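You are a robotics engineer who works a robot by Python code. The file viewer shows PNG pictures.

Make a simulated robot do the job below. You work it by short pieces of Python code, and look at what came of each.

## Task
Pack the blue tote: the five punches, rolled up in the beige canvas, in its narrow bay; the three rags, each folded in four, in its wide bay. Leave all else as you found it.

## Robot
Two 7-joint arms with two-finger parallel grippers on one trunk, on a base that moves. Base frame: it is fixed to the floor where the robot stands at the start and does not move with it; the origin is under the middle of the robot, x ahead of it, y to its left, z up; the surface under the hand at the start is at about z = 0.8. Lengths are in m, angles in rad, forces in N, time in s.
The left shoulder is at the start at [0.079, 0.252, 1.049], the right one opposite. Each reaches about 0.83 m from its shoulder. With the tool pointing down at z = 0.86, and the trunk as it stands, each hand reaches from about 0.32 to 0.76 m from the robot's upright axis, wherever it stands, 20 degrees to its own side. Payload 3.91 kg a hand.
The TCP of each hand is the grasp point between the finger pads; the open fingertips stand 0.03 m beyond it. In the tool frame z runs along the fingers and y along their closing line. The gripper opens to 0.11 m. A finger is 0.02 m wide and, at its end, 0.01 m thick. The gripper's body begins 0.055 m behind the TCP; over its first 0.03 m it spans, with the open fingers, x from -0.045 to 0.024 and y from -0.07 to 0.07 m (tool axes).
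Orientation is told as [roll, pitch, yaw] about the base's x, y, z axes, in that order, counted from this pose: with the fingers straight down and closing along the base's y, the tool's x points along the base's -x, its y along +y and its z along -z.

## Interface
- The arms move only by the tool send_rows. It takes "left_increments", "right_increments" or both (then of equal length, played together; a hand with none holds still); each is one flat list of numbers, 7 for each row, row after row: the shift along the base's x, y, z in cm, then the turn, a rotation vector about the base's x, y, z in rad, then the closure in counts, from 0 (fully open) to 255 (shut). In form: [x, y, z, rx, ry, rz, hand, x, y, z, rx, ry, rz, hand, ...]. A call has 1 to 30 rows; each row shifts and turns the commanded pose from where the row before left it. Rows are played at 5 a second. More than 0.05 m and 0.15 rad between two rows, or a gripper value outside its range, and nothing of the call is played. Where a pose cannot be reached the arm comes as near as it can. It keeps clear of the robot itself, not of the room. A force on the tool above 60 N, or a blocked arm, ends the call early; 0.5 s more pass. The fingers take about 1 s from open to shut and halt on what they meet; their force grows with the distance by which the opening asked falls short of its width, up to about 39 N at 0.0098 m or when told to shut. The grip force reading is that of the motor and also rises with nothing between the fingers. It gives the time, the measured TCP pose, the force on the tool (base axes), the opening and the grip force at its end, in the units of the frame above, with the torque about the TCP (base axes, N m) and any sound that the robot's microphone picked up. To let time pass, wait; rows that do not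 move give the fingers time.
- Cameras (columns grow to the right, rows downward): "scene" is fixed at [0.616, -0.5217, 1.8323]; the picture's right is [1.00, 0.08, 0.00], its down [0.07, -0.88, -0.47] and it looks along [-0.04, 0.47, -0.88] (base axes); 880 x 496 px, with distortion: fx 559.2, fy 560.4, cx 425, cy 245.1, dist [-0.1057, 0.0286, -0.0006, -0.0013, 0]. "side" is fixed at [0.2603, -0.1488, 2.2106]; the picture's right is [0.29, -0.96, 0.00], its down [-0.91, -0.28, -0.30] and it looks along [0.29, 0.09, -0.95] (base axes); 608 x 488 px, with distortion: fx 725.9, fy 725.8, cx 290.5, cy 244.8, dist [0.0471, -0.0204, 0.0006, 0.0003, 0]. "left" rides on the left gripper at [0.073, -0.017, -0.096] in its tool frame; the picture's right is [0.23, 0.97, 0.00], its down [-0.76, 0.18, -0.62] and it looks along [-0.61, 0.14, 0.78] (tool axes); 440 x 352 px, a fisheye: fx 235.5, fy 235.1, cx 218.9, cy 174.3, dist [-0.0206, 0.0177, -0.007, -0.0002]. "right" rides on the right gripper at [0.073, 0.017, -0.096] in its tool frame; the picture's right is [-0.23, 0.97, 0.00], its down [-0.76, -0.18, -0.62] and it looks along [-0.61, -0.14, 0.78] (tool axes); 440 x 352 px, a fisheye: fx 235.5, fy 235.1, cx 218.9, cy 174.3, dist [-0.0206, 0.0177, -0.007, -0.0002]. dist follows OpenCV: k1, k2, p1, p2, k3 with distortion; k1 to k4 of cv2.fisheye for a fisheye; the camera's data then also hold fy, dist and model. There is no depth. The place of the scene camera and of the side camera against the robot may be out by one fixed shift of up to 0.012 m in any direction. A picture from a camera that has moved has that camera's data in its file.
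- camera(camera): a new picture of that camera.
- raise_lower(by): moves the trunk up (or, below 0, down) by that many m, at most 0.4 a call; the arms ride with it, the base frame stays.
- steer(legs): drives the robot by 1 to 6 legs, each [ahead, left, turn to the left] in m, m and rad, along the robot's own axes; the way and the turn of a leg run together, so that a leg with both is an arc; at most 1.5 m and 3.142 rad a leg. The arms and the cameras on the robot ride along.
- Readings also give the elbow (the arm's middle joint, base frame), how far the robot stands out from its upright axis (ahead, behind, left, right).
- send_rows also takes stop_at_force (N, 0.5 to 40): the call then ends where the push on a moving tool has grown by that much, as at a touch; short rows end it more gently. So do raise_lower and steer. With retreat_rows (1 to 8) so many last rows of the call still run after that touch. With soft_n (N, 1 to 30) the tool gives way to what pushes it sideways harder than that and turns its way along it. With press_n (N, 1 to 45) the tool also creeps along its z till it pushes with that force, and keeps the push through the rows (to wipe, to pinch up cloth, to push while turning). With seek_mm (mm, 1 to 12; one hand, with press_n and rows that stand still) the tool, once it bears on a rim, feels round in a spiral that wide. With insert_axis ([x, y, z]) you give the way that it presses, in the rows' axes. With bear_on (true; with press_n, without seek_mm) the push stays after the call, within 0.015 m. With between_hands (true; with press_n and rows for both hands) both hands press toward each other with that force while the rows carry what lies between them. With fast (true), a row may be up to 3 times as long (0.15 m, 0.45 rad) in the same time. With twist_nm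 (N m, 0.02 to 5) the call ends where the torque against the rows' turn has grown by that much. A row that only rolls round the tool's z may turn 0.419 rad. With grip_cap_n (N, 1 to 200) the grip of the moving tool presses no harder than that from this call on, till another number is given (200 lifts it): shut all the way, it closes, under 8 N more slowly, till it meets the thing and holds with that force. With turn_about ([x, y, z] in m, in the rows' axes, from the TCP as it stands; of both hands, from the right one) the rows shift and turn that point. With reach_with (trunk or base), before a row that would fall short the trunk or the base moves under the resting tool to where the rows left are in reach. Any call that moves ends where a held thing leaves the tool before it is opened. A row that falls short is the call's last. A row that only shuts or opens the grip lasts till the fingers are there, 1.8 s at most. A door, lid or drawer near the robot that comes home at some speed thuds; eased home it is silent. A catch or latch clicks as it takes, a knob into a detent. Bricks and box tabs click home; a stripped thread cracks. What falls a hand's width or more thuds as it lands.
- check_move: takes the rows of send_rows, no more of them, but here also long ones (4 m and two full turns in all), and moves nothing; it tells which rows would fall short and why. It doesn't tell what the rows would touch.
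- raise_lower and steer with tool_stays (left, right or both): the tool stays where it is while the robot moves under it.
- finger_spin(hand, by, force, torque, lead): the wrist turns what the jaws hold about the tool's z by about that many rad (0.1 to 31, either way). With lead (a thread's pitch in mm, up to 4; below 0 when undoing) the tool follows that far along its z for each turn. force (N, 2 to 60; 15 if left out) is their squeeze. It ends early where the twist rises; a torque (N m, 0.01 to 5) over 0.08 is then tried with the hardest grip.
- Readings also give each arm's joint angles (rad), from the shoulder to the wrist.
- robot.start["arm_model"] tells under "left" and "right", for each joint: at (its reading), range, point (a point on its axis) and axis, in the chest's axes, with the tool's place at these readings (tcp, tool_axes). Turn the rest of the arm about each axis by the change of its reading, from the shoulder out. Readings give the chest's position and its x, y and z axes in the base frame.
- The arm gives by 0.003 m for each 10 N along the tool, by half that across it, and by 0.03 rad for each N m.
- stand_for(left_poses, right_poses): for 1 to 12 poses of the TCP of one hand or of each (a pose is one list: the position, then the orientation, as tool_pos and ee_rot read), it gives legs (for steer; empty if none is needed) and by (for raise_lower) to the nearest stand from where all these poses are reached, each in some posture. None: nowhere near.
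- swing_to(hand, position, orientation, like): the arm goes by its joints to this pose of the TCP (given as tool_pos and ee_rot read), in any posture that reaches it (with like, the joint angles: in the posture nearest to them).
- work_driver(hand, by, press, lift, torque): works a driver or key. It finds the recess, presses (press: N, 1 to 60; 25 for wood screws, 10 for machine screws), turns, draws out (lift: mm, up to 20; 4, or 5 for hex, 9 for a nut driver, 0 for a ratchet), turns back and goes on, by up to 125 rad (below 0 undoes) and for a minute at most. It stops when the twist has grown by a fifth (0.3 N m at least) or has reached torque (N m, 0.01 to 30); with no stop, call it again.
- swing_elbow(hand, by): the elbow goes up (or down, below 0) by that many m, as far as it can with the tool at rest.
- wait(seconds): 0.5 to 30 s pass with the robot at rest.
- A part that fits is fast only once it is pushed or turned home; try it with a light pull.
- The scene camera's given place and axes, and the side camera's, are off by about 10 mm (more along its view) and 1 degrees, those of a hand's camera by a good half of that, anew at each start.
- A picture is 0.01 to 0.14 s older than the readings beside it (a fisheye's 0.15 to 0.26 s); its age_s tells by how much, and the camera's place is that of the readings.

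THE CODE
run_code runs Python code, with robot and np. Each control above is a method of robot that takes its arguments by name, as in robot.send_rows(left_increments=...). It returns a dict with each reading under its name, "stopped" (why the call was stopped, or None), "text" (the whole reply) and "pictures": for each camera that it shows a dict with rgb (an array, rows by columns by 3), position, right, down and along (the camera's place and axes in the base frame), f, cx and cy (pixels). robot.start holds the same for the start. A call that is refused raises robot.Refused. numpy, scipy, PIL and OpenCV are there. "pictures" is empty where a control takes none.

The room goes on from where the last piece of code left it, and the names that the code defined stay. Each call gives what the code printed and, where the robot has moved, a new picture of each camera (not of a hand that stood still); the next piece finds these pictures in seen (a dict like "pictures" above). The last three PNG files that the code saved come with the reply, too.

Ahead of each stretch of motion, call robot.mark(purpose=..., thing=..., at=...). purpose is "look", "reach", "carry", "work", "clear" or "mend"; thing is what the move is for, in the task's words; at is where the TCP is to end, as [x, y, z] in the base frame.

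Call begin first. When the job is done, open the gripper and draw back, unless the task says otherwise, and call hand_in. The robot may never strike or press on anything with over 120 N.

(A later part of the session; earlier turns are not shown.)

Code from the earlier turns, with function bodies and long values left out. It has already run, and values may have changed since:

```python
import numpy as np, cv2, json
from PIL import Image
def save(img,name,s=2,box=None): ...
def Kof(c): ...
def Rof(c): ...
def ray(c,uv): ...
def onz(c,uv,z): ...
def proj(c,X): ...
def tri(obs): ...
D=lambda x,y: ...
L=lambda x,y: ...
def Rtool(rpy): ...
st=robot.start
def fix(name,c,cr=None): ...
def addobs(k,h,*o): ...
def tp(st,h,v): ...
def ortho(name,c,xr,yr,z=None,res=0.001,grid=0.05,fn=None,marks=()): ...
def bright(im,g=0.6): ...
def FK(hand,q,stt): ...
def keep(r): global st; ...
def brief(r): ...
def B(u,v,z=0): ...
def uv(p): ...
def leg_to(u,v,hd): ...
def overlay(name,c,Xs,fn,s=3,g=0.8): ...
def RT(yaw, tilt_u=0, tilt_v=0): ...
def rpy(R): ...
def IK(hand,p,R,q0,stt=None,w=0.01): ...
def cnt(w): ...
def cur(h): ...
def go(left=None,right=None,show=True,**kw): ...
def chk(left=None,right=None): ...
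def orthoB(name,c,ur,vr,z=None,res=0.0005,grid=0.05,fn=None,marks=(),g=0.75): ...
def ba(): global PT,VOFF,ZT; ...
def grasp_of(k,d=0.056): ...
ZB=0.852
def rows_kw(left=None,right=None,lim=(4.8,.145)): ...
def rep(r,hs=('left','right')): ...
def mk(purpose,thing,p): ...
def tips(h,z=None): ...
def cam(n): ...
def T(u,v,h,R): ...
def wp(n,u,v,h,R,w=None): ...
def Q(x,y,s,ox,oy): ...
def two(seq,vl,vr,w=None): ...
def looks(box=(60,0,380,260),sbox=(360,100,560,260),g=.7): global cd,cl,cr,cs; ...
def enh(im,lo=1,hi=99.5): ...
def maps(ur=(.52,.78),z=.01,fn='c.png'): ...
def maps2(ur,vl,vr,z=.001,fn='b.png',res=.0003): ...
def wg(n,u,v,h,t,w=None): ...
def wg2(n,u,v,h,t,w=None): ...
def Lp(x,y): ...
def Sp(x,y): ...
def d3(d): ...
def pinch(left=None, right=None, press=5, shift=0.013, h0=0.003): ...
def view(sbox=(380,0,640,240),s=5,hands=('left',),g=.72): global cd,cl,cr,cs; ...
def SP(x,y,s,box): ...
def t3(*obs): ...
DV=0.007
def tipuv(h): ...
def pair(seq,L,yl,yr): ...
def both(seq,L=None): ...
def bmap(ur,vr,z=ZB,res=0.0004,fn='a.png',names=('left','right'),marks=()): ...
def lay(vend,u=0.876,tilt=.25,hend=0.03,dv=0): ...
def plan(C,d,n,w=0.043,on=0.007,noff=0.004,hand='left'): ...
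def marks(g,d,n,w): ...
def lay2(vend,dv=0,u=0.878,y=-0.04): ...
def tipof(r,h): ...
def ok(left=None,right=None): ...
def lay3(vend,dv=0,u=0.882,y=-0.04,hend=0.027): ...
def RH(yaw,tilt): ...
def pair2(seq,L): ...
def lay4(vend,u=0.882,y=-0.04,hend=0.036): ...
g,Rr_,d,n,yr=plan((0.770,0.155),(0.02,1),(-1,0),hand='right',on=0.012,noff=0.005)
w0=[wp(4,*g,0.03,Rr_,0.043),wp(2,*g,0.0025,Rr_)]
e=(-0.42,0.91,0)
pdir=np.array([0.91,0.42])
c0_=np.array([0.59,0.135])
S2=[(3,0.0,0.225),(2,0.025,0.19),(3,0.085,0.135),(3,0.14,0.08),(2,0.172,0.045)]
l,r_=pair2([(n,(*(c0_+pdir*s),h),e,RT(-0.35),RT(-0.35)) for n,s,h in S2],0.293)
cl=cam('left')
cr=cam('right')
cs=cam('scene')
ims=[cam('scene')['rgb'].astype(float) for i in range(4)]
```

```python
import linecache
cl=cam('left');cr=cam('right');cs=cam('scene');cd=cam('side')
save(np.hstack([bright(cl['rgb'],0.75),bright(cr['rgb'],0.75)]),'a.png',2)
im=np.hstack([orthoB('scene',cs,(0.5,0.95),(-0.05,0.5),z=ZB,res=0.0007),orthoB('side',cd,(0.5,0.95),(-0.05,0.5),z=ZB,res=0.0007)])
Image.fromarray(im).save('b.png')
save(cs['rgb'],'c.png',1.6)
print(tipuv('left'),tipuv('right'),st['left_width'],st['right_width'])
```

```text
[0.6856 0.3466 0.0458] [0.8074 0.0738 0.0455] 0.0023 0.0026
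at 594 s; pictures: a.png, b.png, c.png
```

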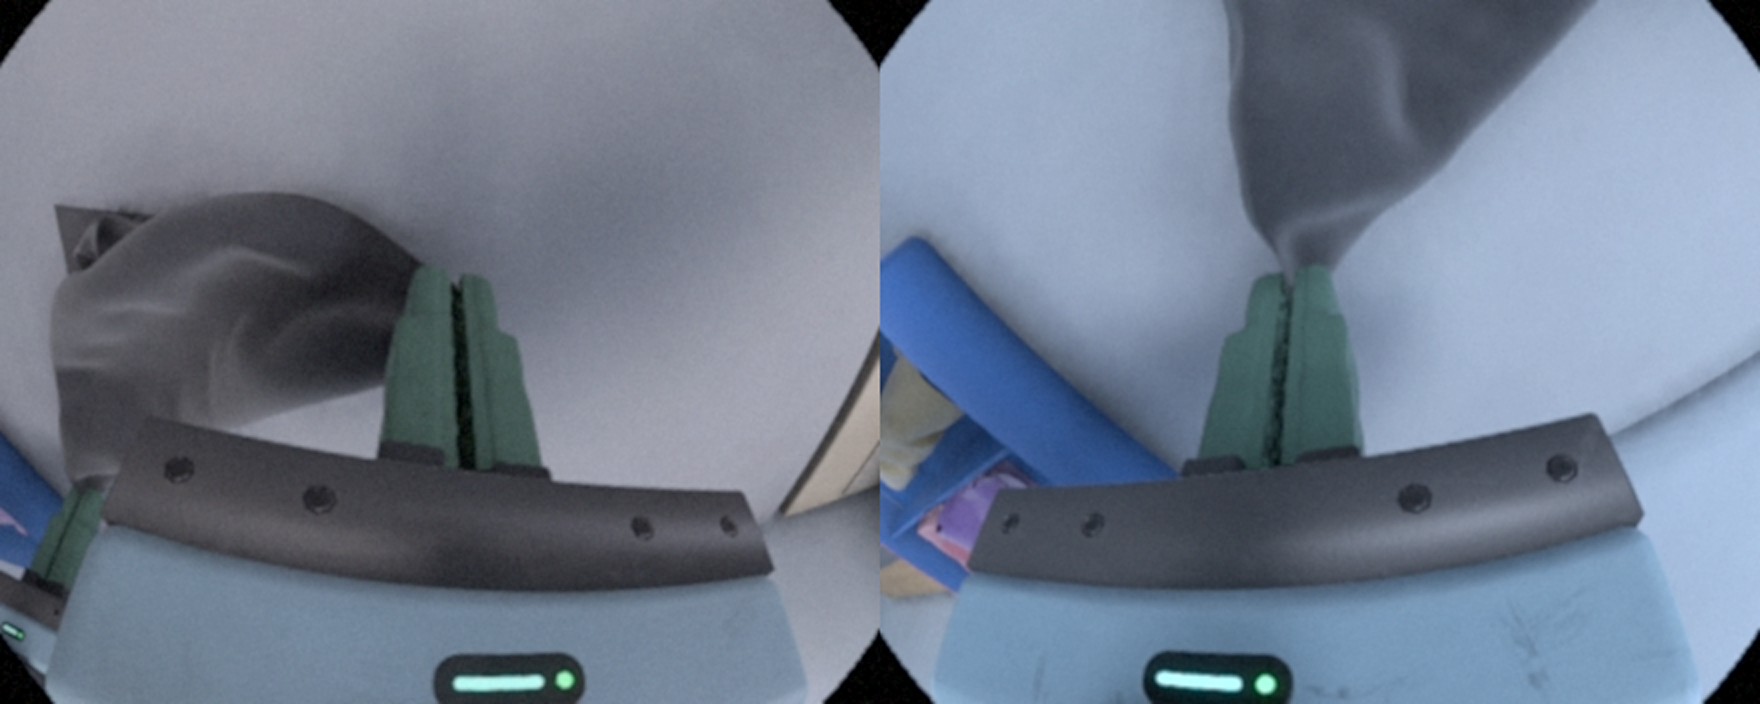

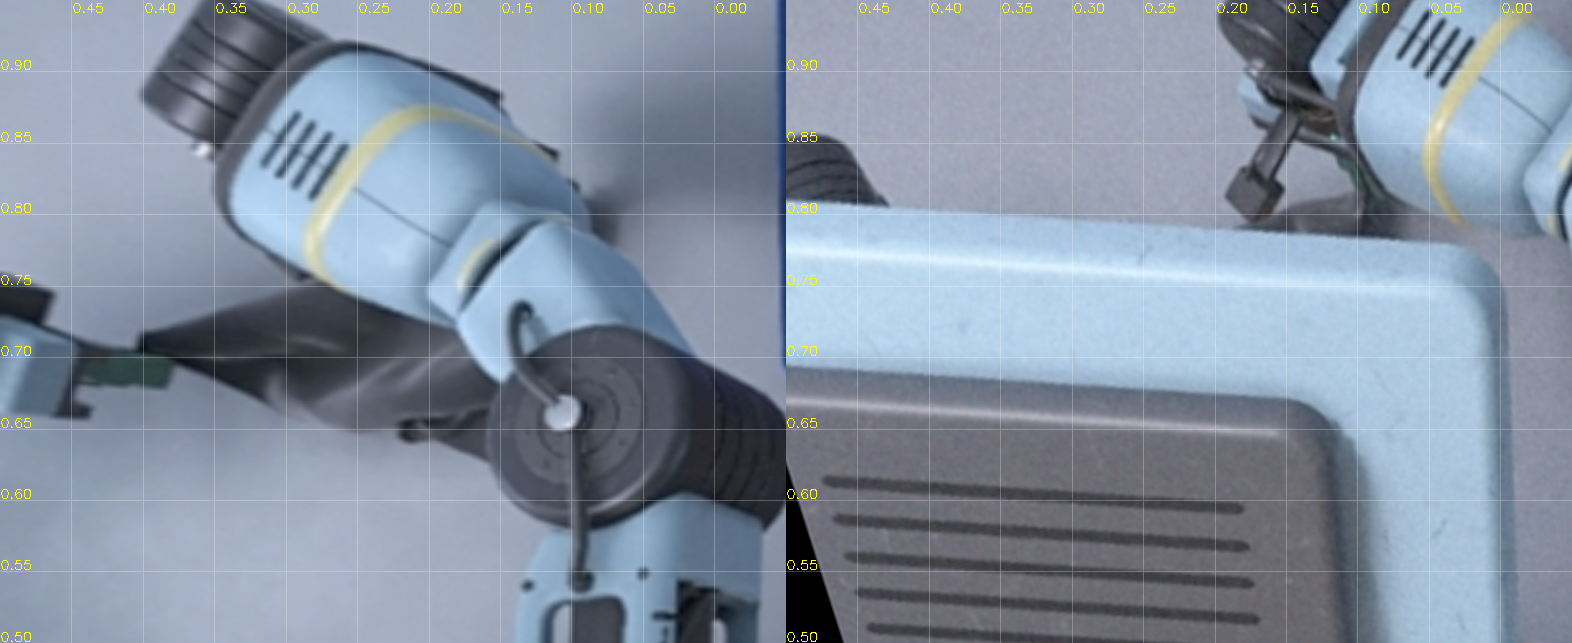

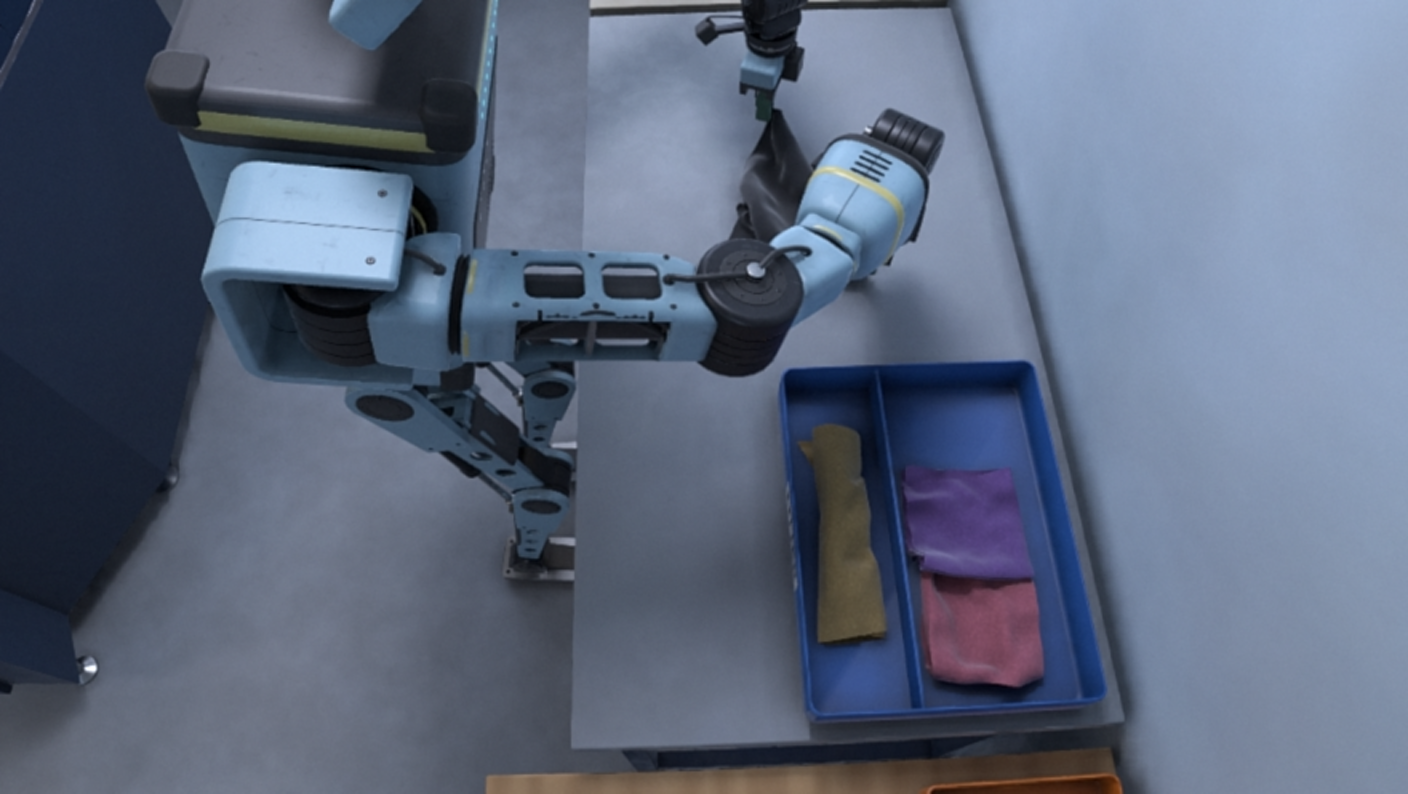

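```python
def avg(n,k=8):
    cc=[cam(n) for _ in range(k)]
    c=dict(cc[-1]); c['rgb']=np.mean([x['rgb'].astype(float) for x in cc],0).round().astype(np.uint8); c['f32']=np.mean([x['rgb'].astype(float) for x in cc],0)
    return c
cl=avg('left',12); cs=avg('scene',12)
def stretch(a,lo=None,hi=None):
    a=a.mean(2) if a.ndim==3 else a
    lo=np.percentile(a,1) if lo is None else lo; hi=np.percentile(a,80) if hi is None else hi
    return np.clip((a-lo)/(hi-lo),0,1)*255
a=cl['f32'][85:165,15:115]
Image.fromarray(cv2.resize(stretch(a).astype(np.uint8),None,fx=10,fy=10,interpolation=cv2.INTER_CUBIC)).save('a.png')
a=cs['f32'][60:170,440:530]
Image.fromarray(cv2.resize(stretch(a,None,np.percentile(a.mean(2),45)).astype(np.uint8),None,fx=9,fy=9,interpolation=cv2.INTER_CUBIC)).save('b.png')
print(st['time'])
```

```text
593.7
at 594 s; pictures: a.png, b.png
```

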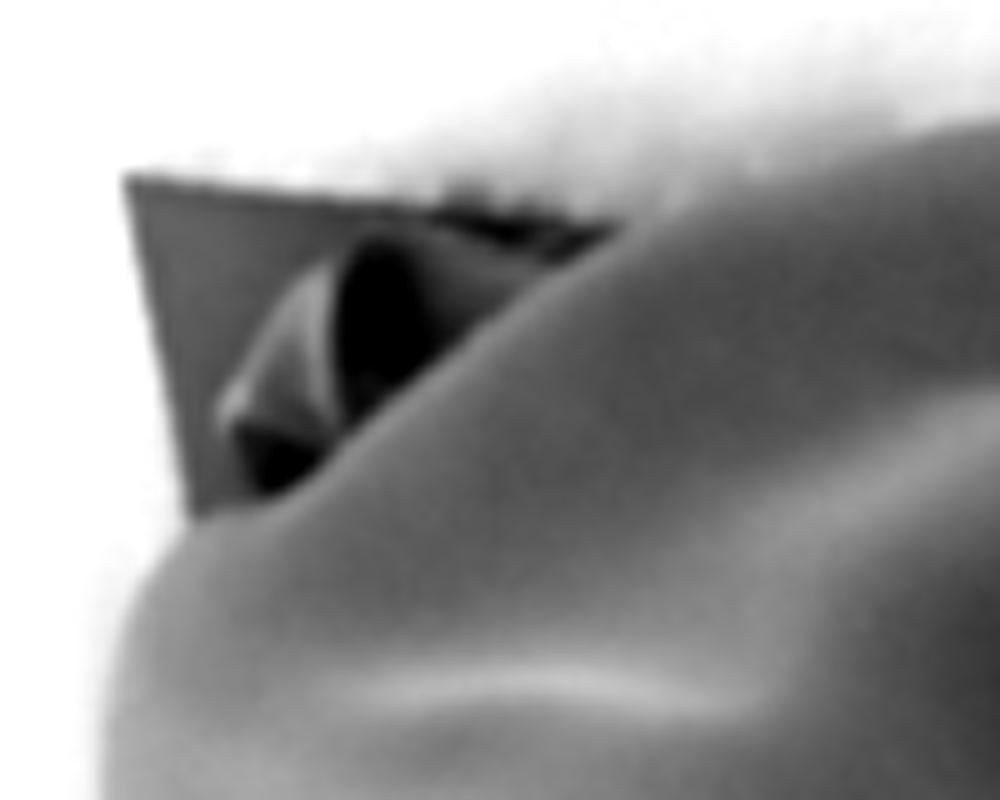

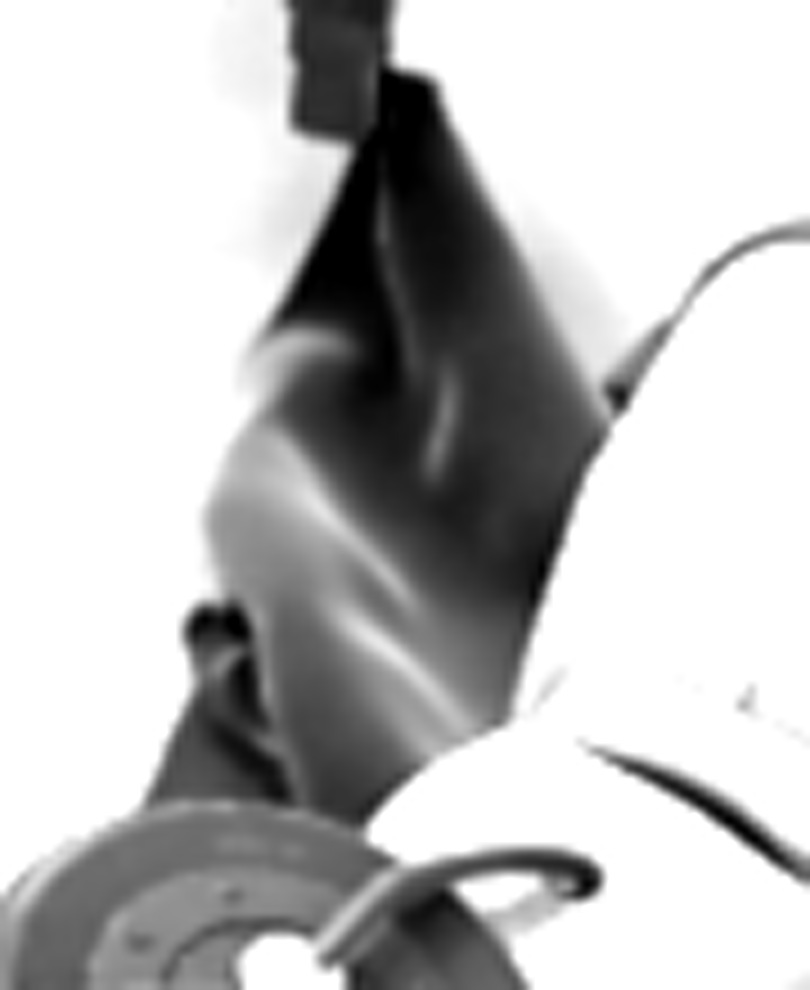

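```python
im=np.hstack([orthoB('left',cl,(0.60,0.74),(0.10,0.28),z=ZB+0.002,res=0.00022,grid=0.02,g=0.6),orthoB('scene',cs,(0.60,0.74),(0.10,0.28),z=ZB,res=0.00022,grid=0.02,g=0.6)])
Image.fromarray(im).save('a.png')
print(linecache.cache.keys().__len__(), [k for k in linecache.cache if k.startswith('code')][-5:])
ks=[k for k in linecache.cache if k.startswith('code')]
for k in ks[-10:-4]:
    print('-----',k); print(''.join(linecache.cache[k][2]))
```

```text
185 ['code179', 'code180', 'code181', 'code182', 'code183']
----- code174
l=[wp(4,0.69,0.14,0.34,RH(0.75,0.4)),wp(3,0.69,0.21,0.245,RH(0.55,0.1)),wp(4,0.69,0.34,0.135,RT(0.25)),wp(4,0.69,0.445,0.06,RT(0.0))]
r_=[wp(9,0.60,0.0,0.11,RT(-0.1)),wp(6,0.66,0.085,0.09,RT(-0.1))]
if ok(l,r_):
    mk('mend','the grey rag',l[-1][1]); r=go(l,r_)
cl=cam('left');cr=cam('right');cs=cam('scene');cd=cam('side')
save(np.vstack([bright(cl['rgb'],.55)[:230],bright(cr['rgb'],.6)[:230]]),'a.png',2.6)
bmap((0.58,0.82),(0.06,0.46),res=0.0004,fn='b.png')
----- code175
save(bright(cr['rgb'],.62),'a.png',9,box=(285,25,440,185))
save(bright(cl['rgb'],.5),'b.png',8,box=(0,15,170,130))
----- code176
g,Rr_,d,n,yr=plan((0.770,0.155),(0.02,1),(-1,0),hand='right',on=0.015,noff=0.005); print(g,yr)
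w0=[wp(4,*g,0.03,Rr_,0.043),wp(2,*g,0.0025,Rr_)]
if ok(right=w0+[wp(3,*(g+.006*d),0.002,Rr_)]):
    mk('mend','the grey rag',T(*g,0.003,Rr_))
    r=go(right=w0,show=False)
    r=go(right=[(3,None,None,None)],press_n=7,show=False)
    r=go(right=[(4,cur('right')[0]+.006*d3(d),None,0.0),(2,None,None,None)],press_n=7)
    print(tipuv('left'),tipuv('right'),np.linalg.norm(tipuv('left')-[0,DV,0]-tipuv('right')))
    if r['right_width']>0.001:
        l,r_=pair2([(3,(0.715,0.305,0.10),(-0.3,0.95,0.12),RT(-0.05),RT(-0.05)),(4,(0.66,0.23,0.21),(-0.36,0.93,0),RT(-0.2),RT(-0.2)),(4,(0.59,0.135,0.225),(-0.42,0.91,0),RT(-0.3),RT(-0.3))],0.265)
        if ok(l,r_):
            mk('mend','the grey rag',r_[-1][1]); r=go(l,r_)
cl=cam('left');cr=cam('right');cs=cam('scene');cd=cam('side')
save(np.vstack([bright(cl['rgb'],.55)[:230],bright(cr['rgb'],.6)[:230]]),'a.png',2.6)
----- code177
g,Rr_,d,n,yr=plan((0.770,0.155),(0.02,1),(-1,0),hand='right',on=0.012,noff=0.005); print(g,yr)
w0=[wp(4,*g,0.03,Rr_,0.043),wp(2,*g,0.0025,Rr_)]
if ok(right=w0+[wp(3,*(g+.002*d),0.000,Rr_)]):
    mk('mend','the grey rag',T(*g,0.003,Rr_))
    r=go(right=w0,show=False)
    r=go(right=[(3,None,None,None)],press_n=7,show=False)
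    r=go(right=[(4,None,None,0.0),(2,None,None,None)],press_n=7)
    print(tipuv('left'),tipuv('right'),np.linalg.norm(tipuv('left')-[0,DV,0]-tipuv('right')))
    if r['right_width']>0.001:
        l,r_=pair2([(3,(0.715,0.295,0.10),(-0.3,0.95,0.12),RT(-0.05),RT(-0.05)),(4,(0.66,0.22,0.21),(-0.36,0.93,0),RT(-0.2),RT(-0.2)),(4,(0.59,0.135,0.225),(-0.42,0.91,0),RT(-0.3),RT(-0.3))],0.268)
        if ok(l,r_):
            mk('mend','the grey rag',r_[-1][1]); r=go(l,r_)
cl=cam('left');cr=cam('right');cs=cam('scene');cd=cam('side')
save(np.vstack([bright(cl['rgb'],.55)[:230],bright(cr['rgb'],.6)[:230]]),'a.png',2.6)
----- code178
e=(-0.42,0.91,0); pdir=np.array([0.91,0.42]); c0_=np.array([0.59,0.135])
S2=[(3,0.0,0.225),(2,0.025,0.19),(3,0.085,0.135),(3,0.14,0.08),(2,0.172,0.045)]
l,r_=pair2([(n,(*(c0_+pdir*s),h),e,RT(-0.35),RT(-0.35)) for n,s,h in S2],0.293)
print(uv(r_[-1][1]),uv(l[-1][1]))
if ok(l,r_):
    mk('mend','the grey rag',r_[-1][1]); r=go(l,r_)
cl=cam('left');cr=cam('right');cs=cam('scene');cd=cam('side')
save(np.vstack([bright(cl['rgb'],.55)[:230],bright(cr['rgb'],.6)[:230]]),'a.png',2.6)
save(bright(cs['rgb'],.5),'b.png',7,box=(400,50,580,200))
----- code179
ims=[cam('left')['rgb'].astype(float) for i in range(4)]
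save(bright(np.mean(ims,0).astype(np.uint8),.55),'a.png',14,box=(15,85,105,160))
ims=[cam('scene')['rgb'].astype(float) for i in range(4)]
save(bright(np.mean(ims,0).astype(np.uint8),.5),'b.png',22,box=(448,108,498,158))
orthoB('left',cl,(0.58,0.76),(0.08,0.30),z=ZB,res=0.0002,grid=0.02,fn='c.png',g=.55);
at 594 s; pictures: a.png
```

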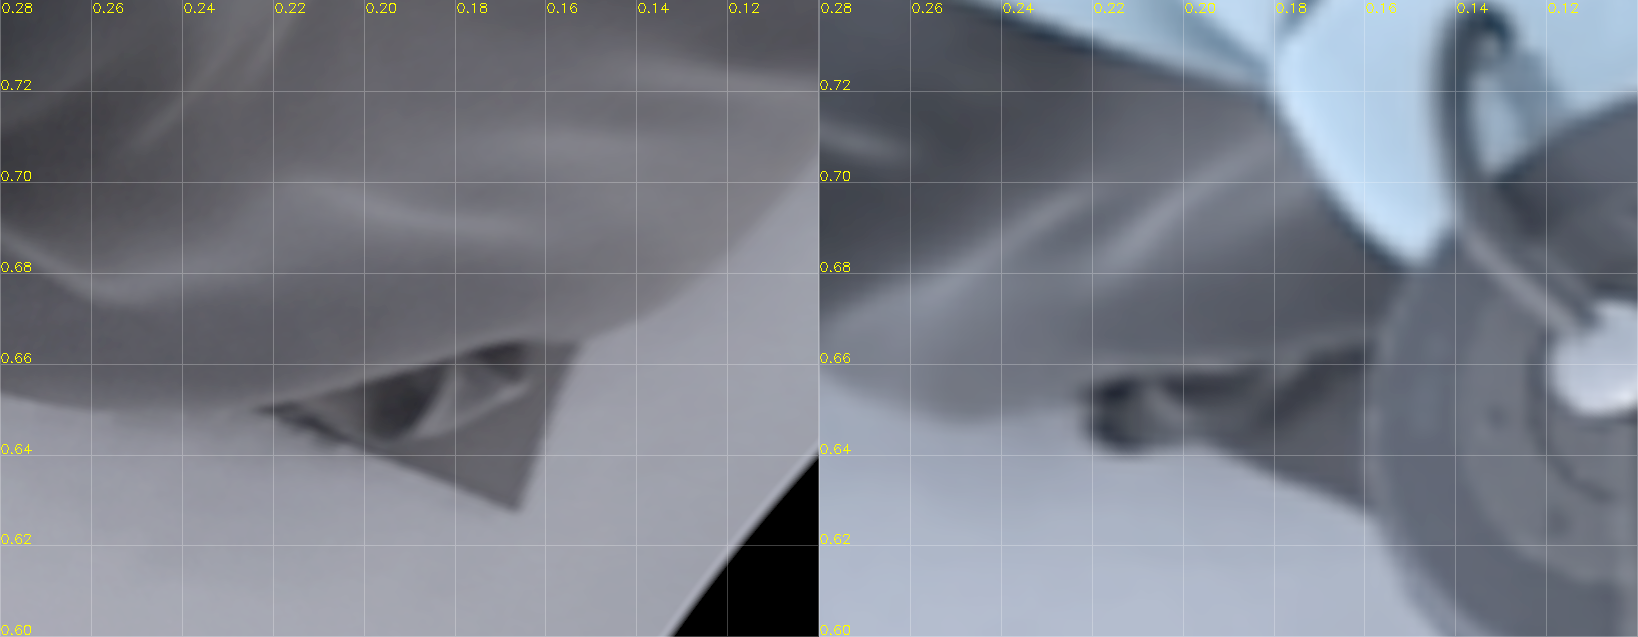

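```python
Rr_=RT(-0.35); e=np.array([0.343,0.939])
p0=np.array([0.805,0.079])
r_=[wp(3,*p0,0.006,Rr_),wp(3,*(p0-0.018*e),0.006,Rr_,0.04),wp(3,*(p0-0.02*e+[-0.005,0]),0.06,Rr_),wp(4,0.68,0.135,0.07,RT(-0.37),0.032),wp(2,0.636,0.168,0.045,RT(-0.38))]
if ok(right=r_):
    mk('mend','the grey rag',r_[-1][1]); r=go(right=r_)
cl=avg('left',4);cr=avg('right',6);cs=avg('scene',4);cd=cam('side')
save(np.vstack([bright(cl['rgb'],.55)[:230],bright(cr['rgb'],.55)[:260]]),'a.png',2.6)
bmap((0.59,0.73),(0.08,0.30),z=ZB+.002,res=0.00022,fn='b.png')
```

```text
t 597.5 stopped: None
  right uvz [0.6359 0.1675 0.9266] rpy [0.002, -0.003, -0.283] w 0.0307 gf 0.0 F [0.2, 0.0, 0.7] T [0.01, 0.05, 0.02] q [1.562, -0.024, -1.693, 1.527, -1.799, 1.447, -1.176]
at 597 s; pictures: scene, right, side, a.png, b.png
```

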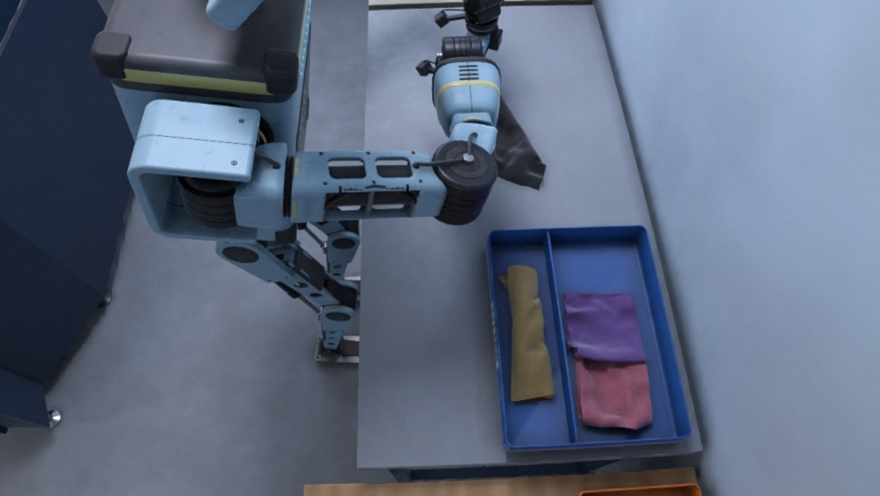

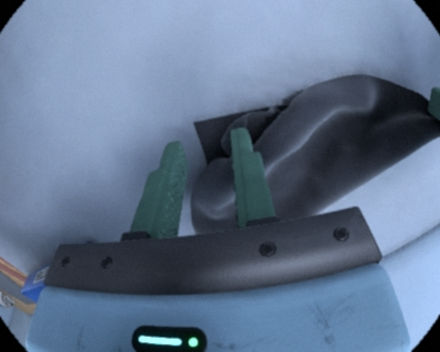

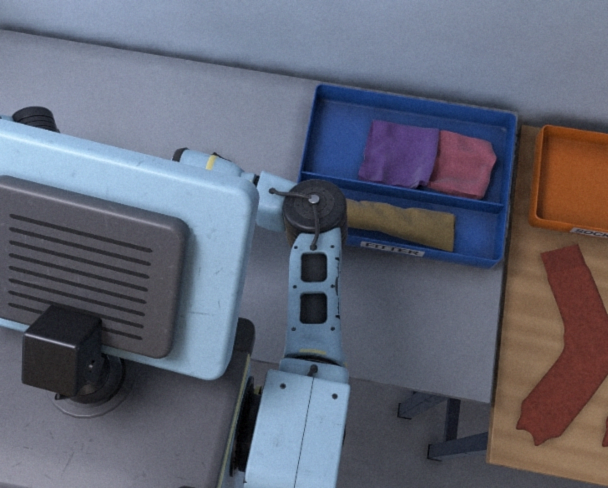

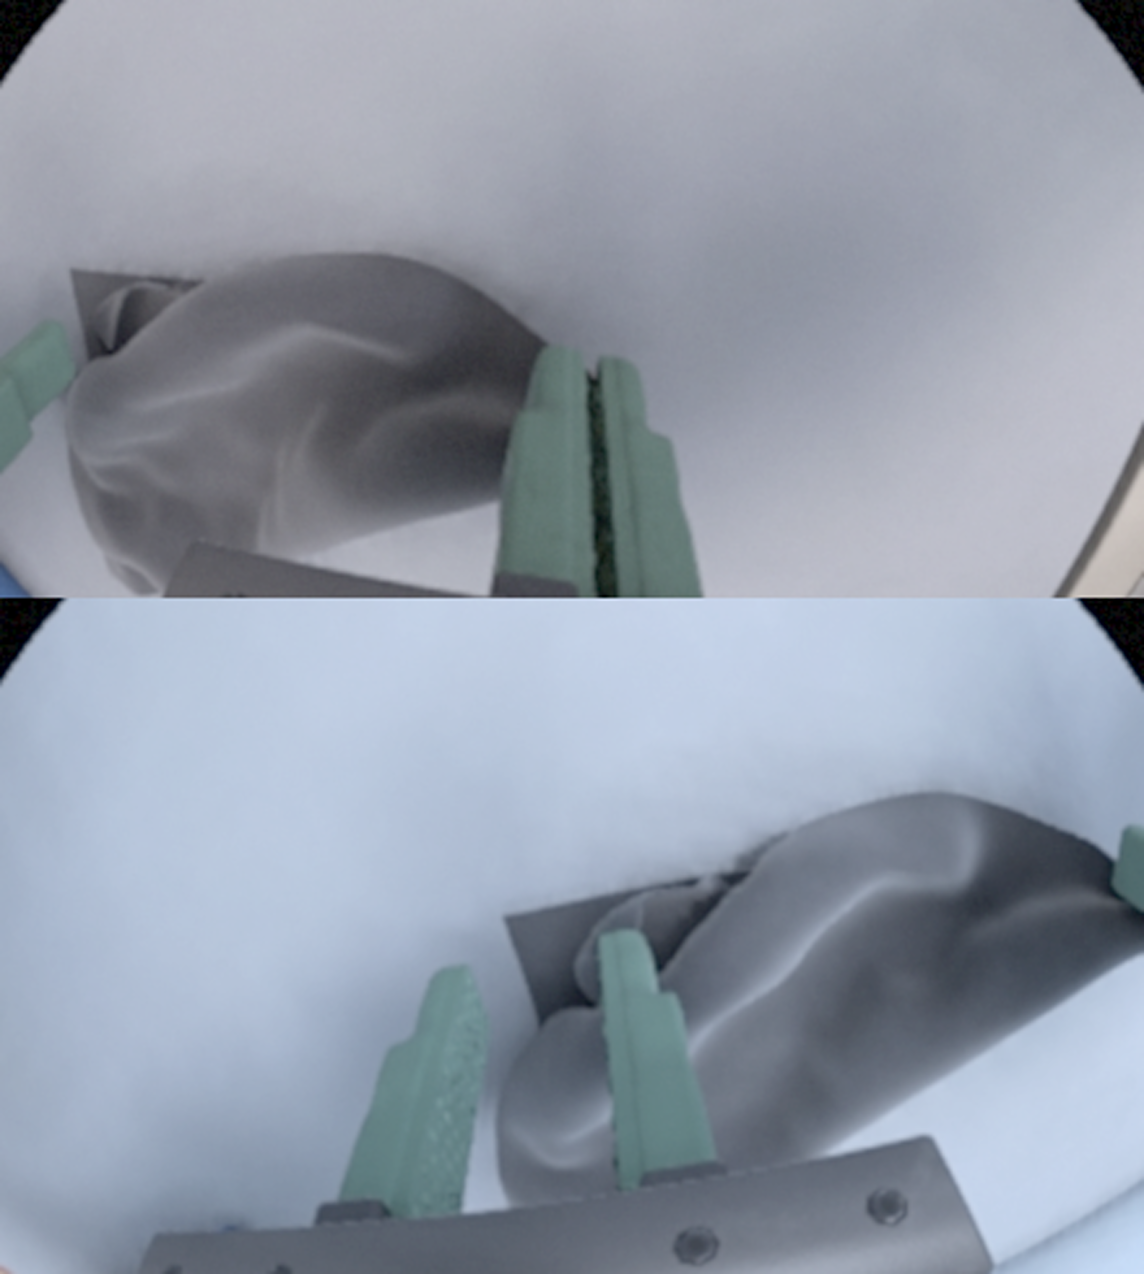

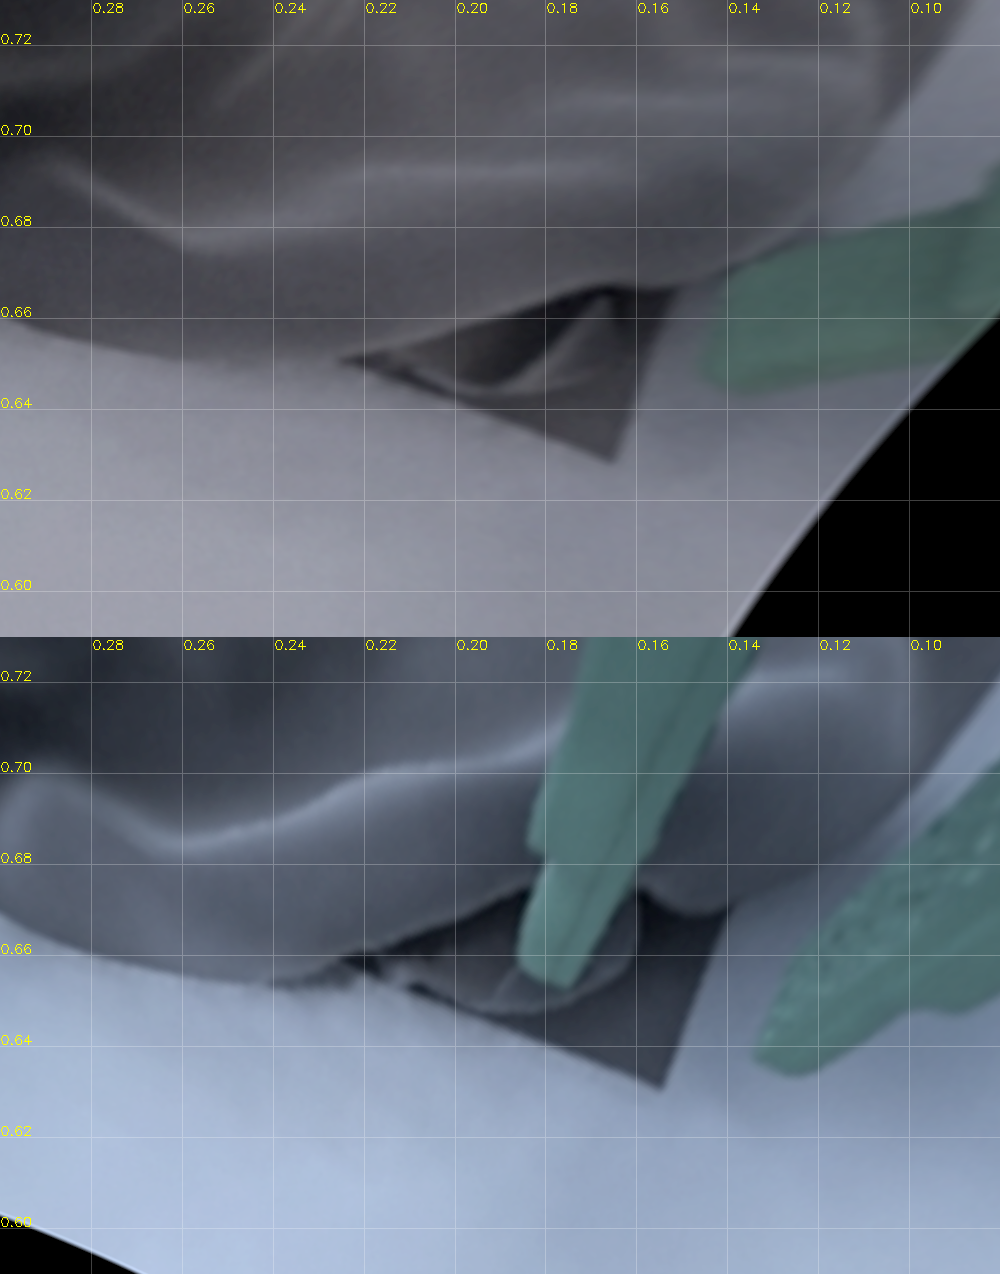

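```python
cr=avg('right',16)
a=cr['f32'][80:175,180:310]
Image.fromarray(cv2.resize(stretch(a,None,np.percentile(a.mean(2),55)).astype(np.uint8),None,fx=10,fy=10,interpolation=cv2.INTER_CUBIC)).save('a.png')
cs=avg('scene',8)
save(bright(cs['rgb'],.55),'b.png',8,box=(480,80,570,200))
```

```text
at 597 s; pictures: a.png, b.png
```

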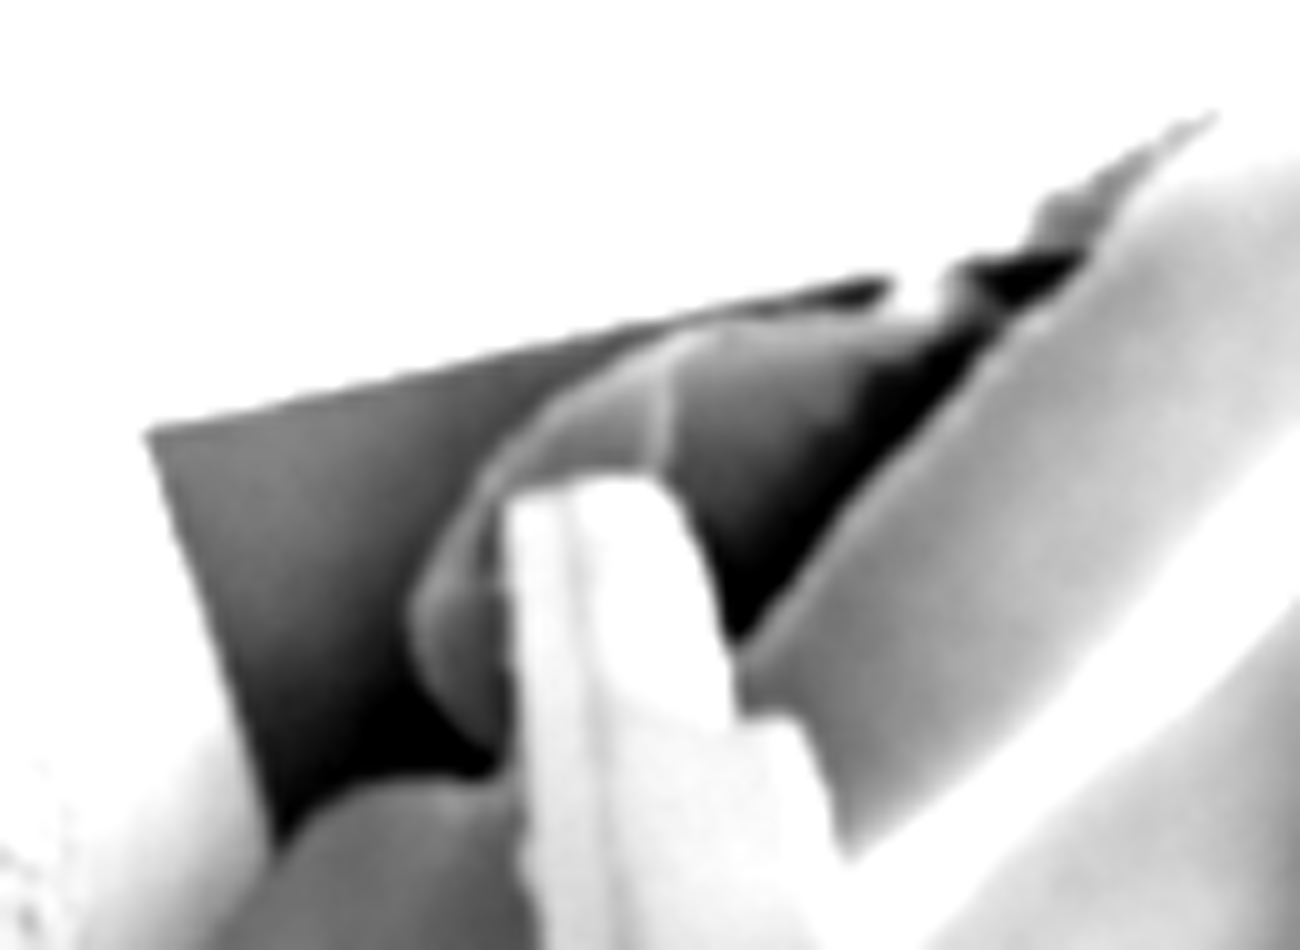

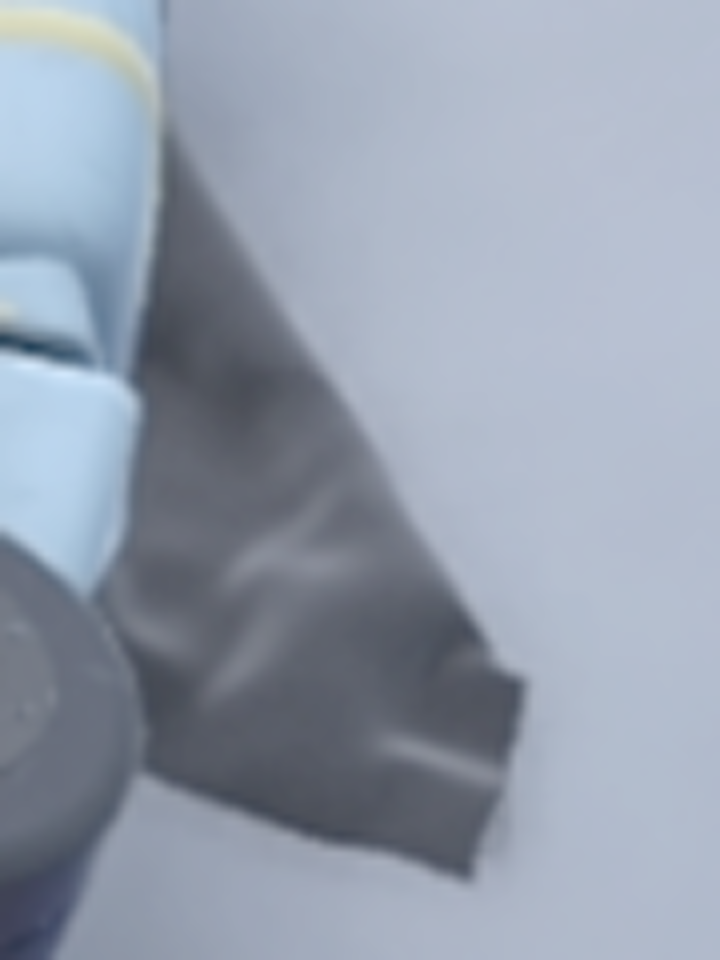

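```python
C4=np.array([0.631,0.154]); d4=np.array([0.36,0.933]); n4=np.array([0.933,-0.36])
gp=C4+0.008*d4+0.004*n4; Rr_=RT(-0.37)
r_=[wp(3,*gp,0.022,Rr_,0.006),wp(2,*gp,0.003,Rr_,0.004)]
l=[wp(8,0.700,0.413,0.062,RT(-0.3))]
print(gp,np.linalg.norm(np.array([0.700,0.413-DV,0.062])-[*gp,0]))
if ok(right=r_) and ok(left=l):
    mk('mend','the grey rag',r_[-1][1]); r=go(right=r_,show=False)
    r=go(right=[(4,None,None,None)],press_n=14,bear_on=True)
    print(tipuv('right'))
    F0=np.array(r['left_wrist_force']); print(F0)
    mk('mend','the grey rag',l[-1][1]); r=go(left=l,stop_at_force=6); rep(r,['right'])
    print(tipuv('left'),tipuv('right'),np.linalg.norm(tipuv('left')-[0,DV,0]-tipuv('right')))
cl=avg('left',4);cr=avg('right',4);cs=avg('scene',2)
save(np.vstack([bright(cl['rgb'],.55)[:230],bright(cr['rgb'],.55)[:260]]),'a.png',2.6)
bmap((0.59,0.83),(0.04,0.44),z=ZB+.002,res=0.0004,fn='b.png')
```

```text
[0.6376 0.16  ] 0.26122874099149196
t 600.2 stopped: None
  right uvz [0.6382 0.161  0.883 ] rpy [0.009, -0.002, -0.269] w 0.0021 gf 0.1 F [1.3, -0.2, 14.7] T [0.0, -0.01, 0.03] q [1.496, -0.017, -1.747, 1.478, -1.855, 1.374, -1.222]
[0.6383 0.1612 0.001 ]
[ 0.   0.1 -0.3]
t 603.2 stopped: stopped in row 7 (left hand): the force on the tool changed by as much as was asked; the commanded pose now lies on the row's line, as far along as the tool got
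  left uvz [0.6956 0.3924 0.9395] rpy [-0.002, 0.0, -0.216] w 0.0023 gf 39.2 F [-0.4, -1.1, -0.7] T [-0.03, 0.01, -0.01] q [1.97, 0.963, -2.145, 1.868, -1.595, 1.133, -2.58]
t 603.2 stopped: stopped in row 7 (left hand): the force on the tool changed by as much as was asked; the commanded pose now lies on the row's line, as far along as the tool got
  right uvz [0.6384 0.162  0.8829] rpy [0.007, 0.0, -0.267] w 0.0026 gf 0.0 F [1.5, 1.5, 12.9] T [0.03, -0.06, 0.04] q [1.499, -0.019, -1.745, 1.477, -1.852, 1.375, -1.223]
[0.6955 0.3924 0.0575] [0.6384 0.1622 0.0009] 0.2372272144428664
at 603 s; pictures: scene, right, left, side, a.png, b.png
```

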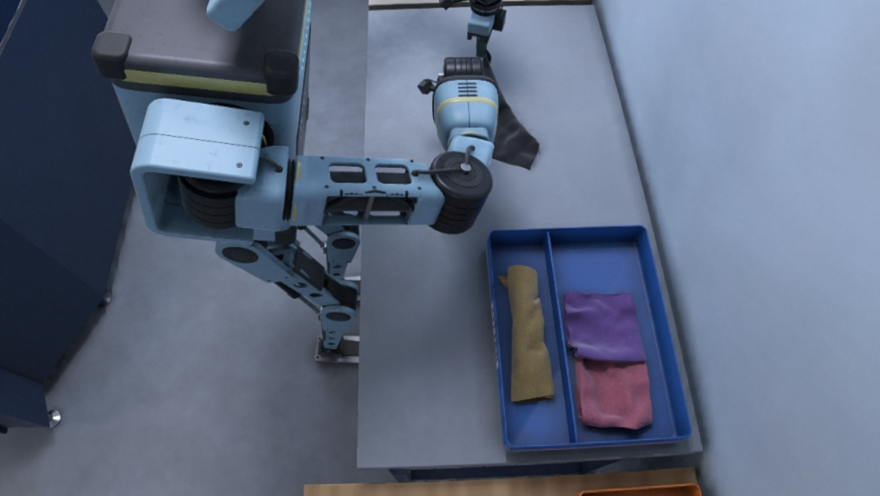

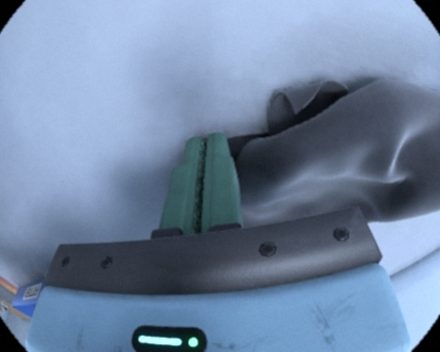

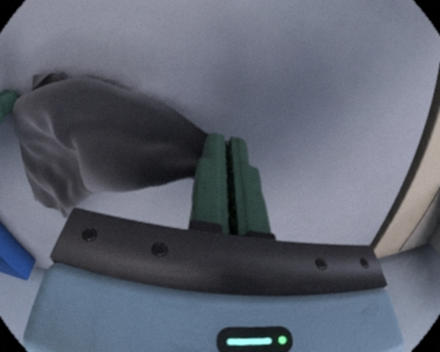

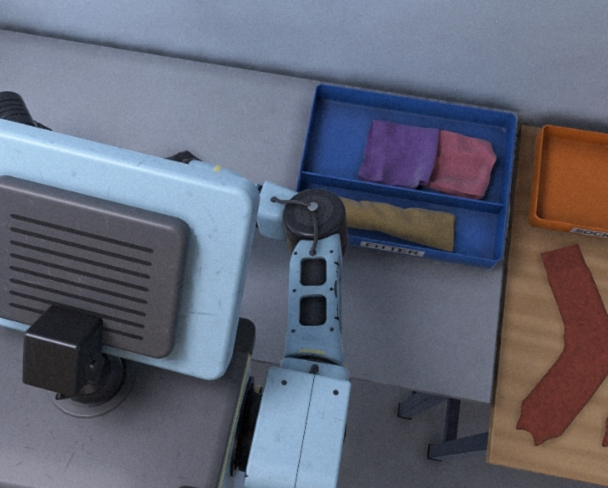

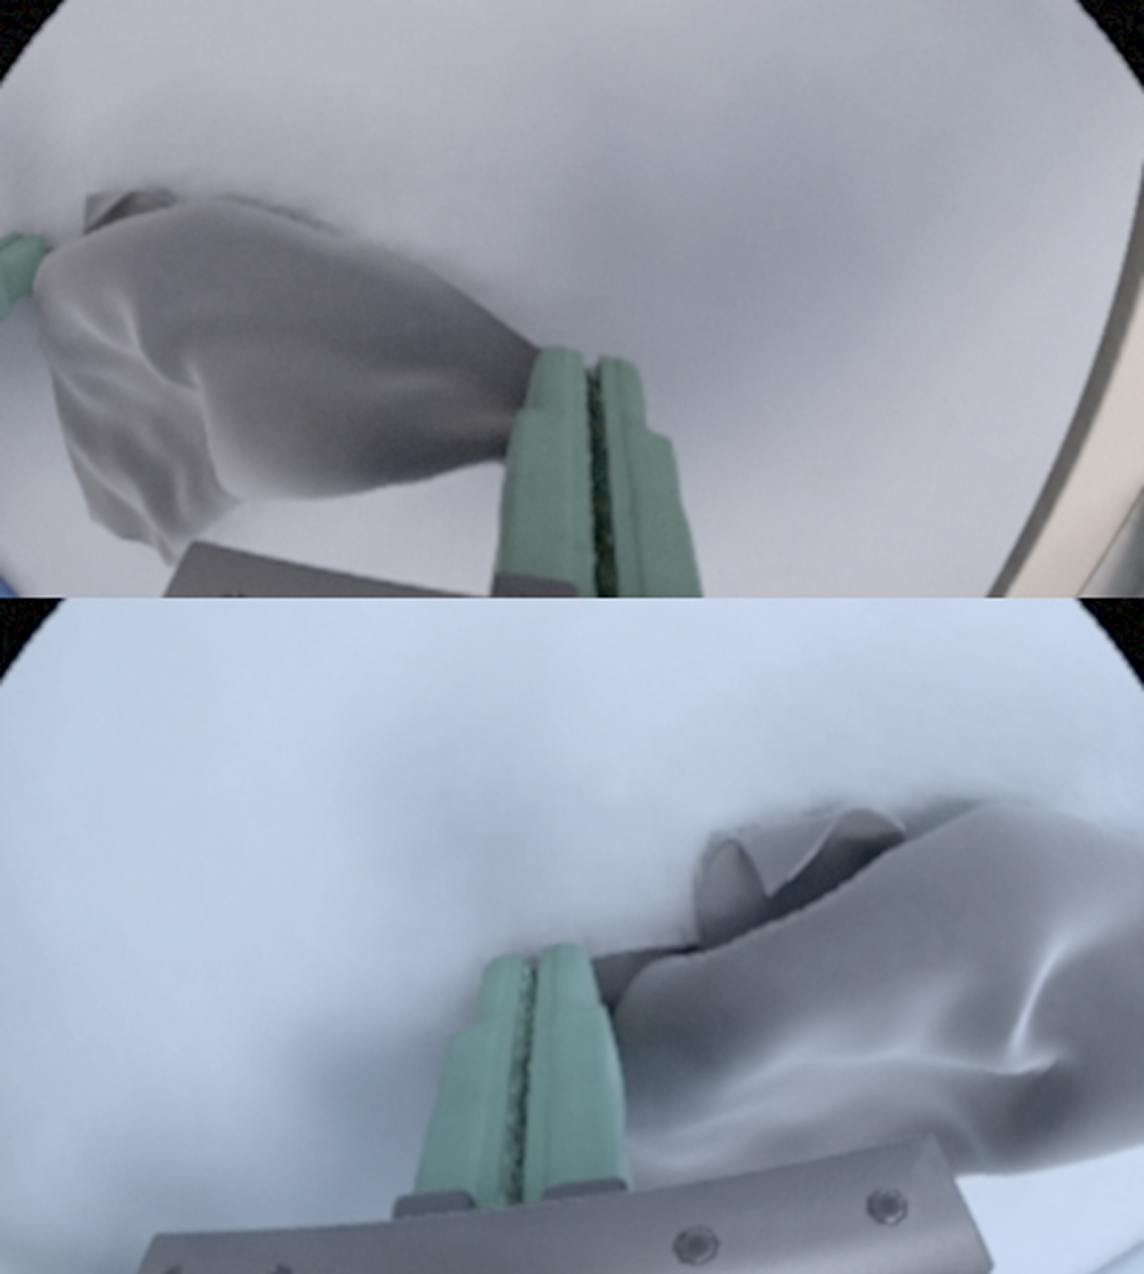

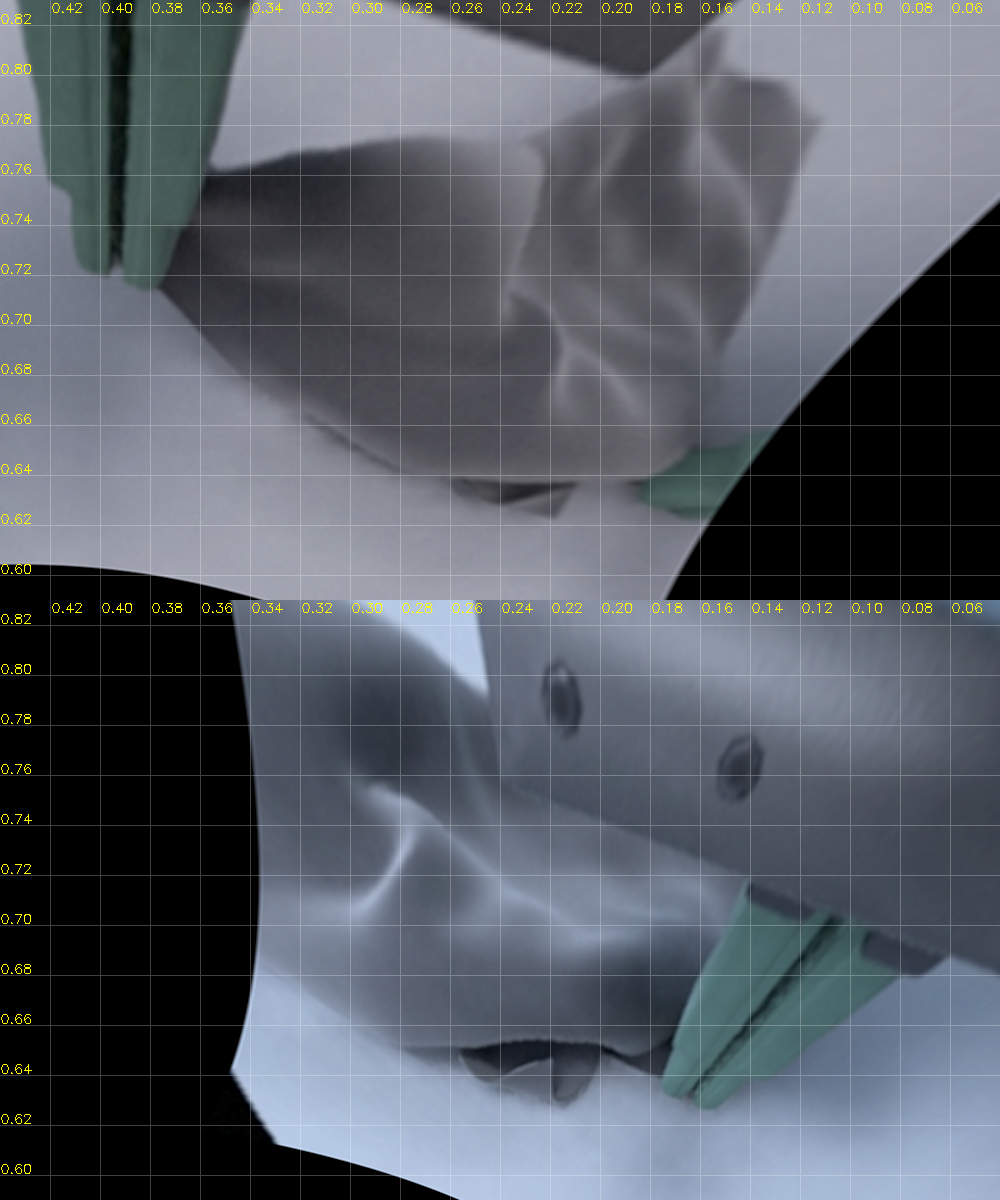

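```python
cr=avg('right',16); cl=avg('left',16)
a=cr['f32'][60:175,220:380]
Image.fromarray(cv2.resize(stretch(a,None,np.percentile(a.mean(2),75)).astype(np.uint8),None,fx=9,fy=9,interpolation=cv2.INTER_CUBIC)).save('a.png')
a=cl['f32'][55:125,0:150]
Image.fromarray(cv2.resize(stretch(a,None,np.percentile(a.mean(2),85)).astype(np.uint8),None,fx=10,fy=10,interpolation=cv2.INTER_CUBIC)).save('b.png')
```

```text
at 603 s; pictures: a.png, b.png
```

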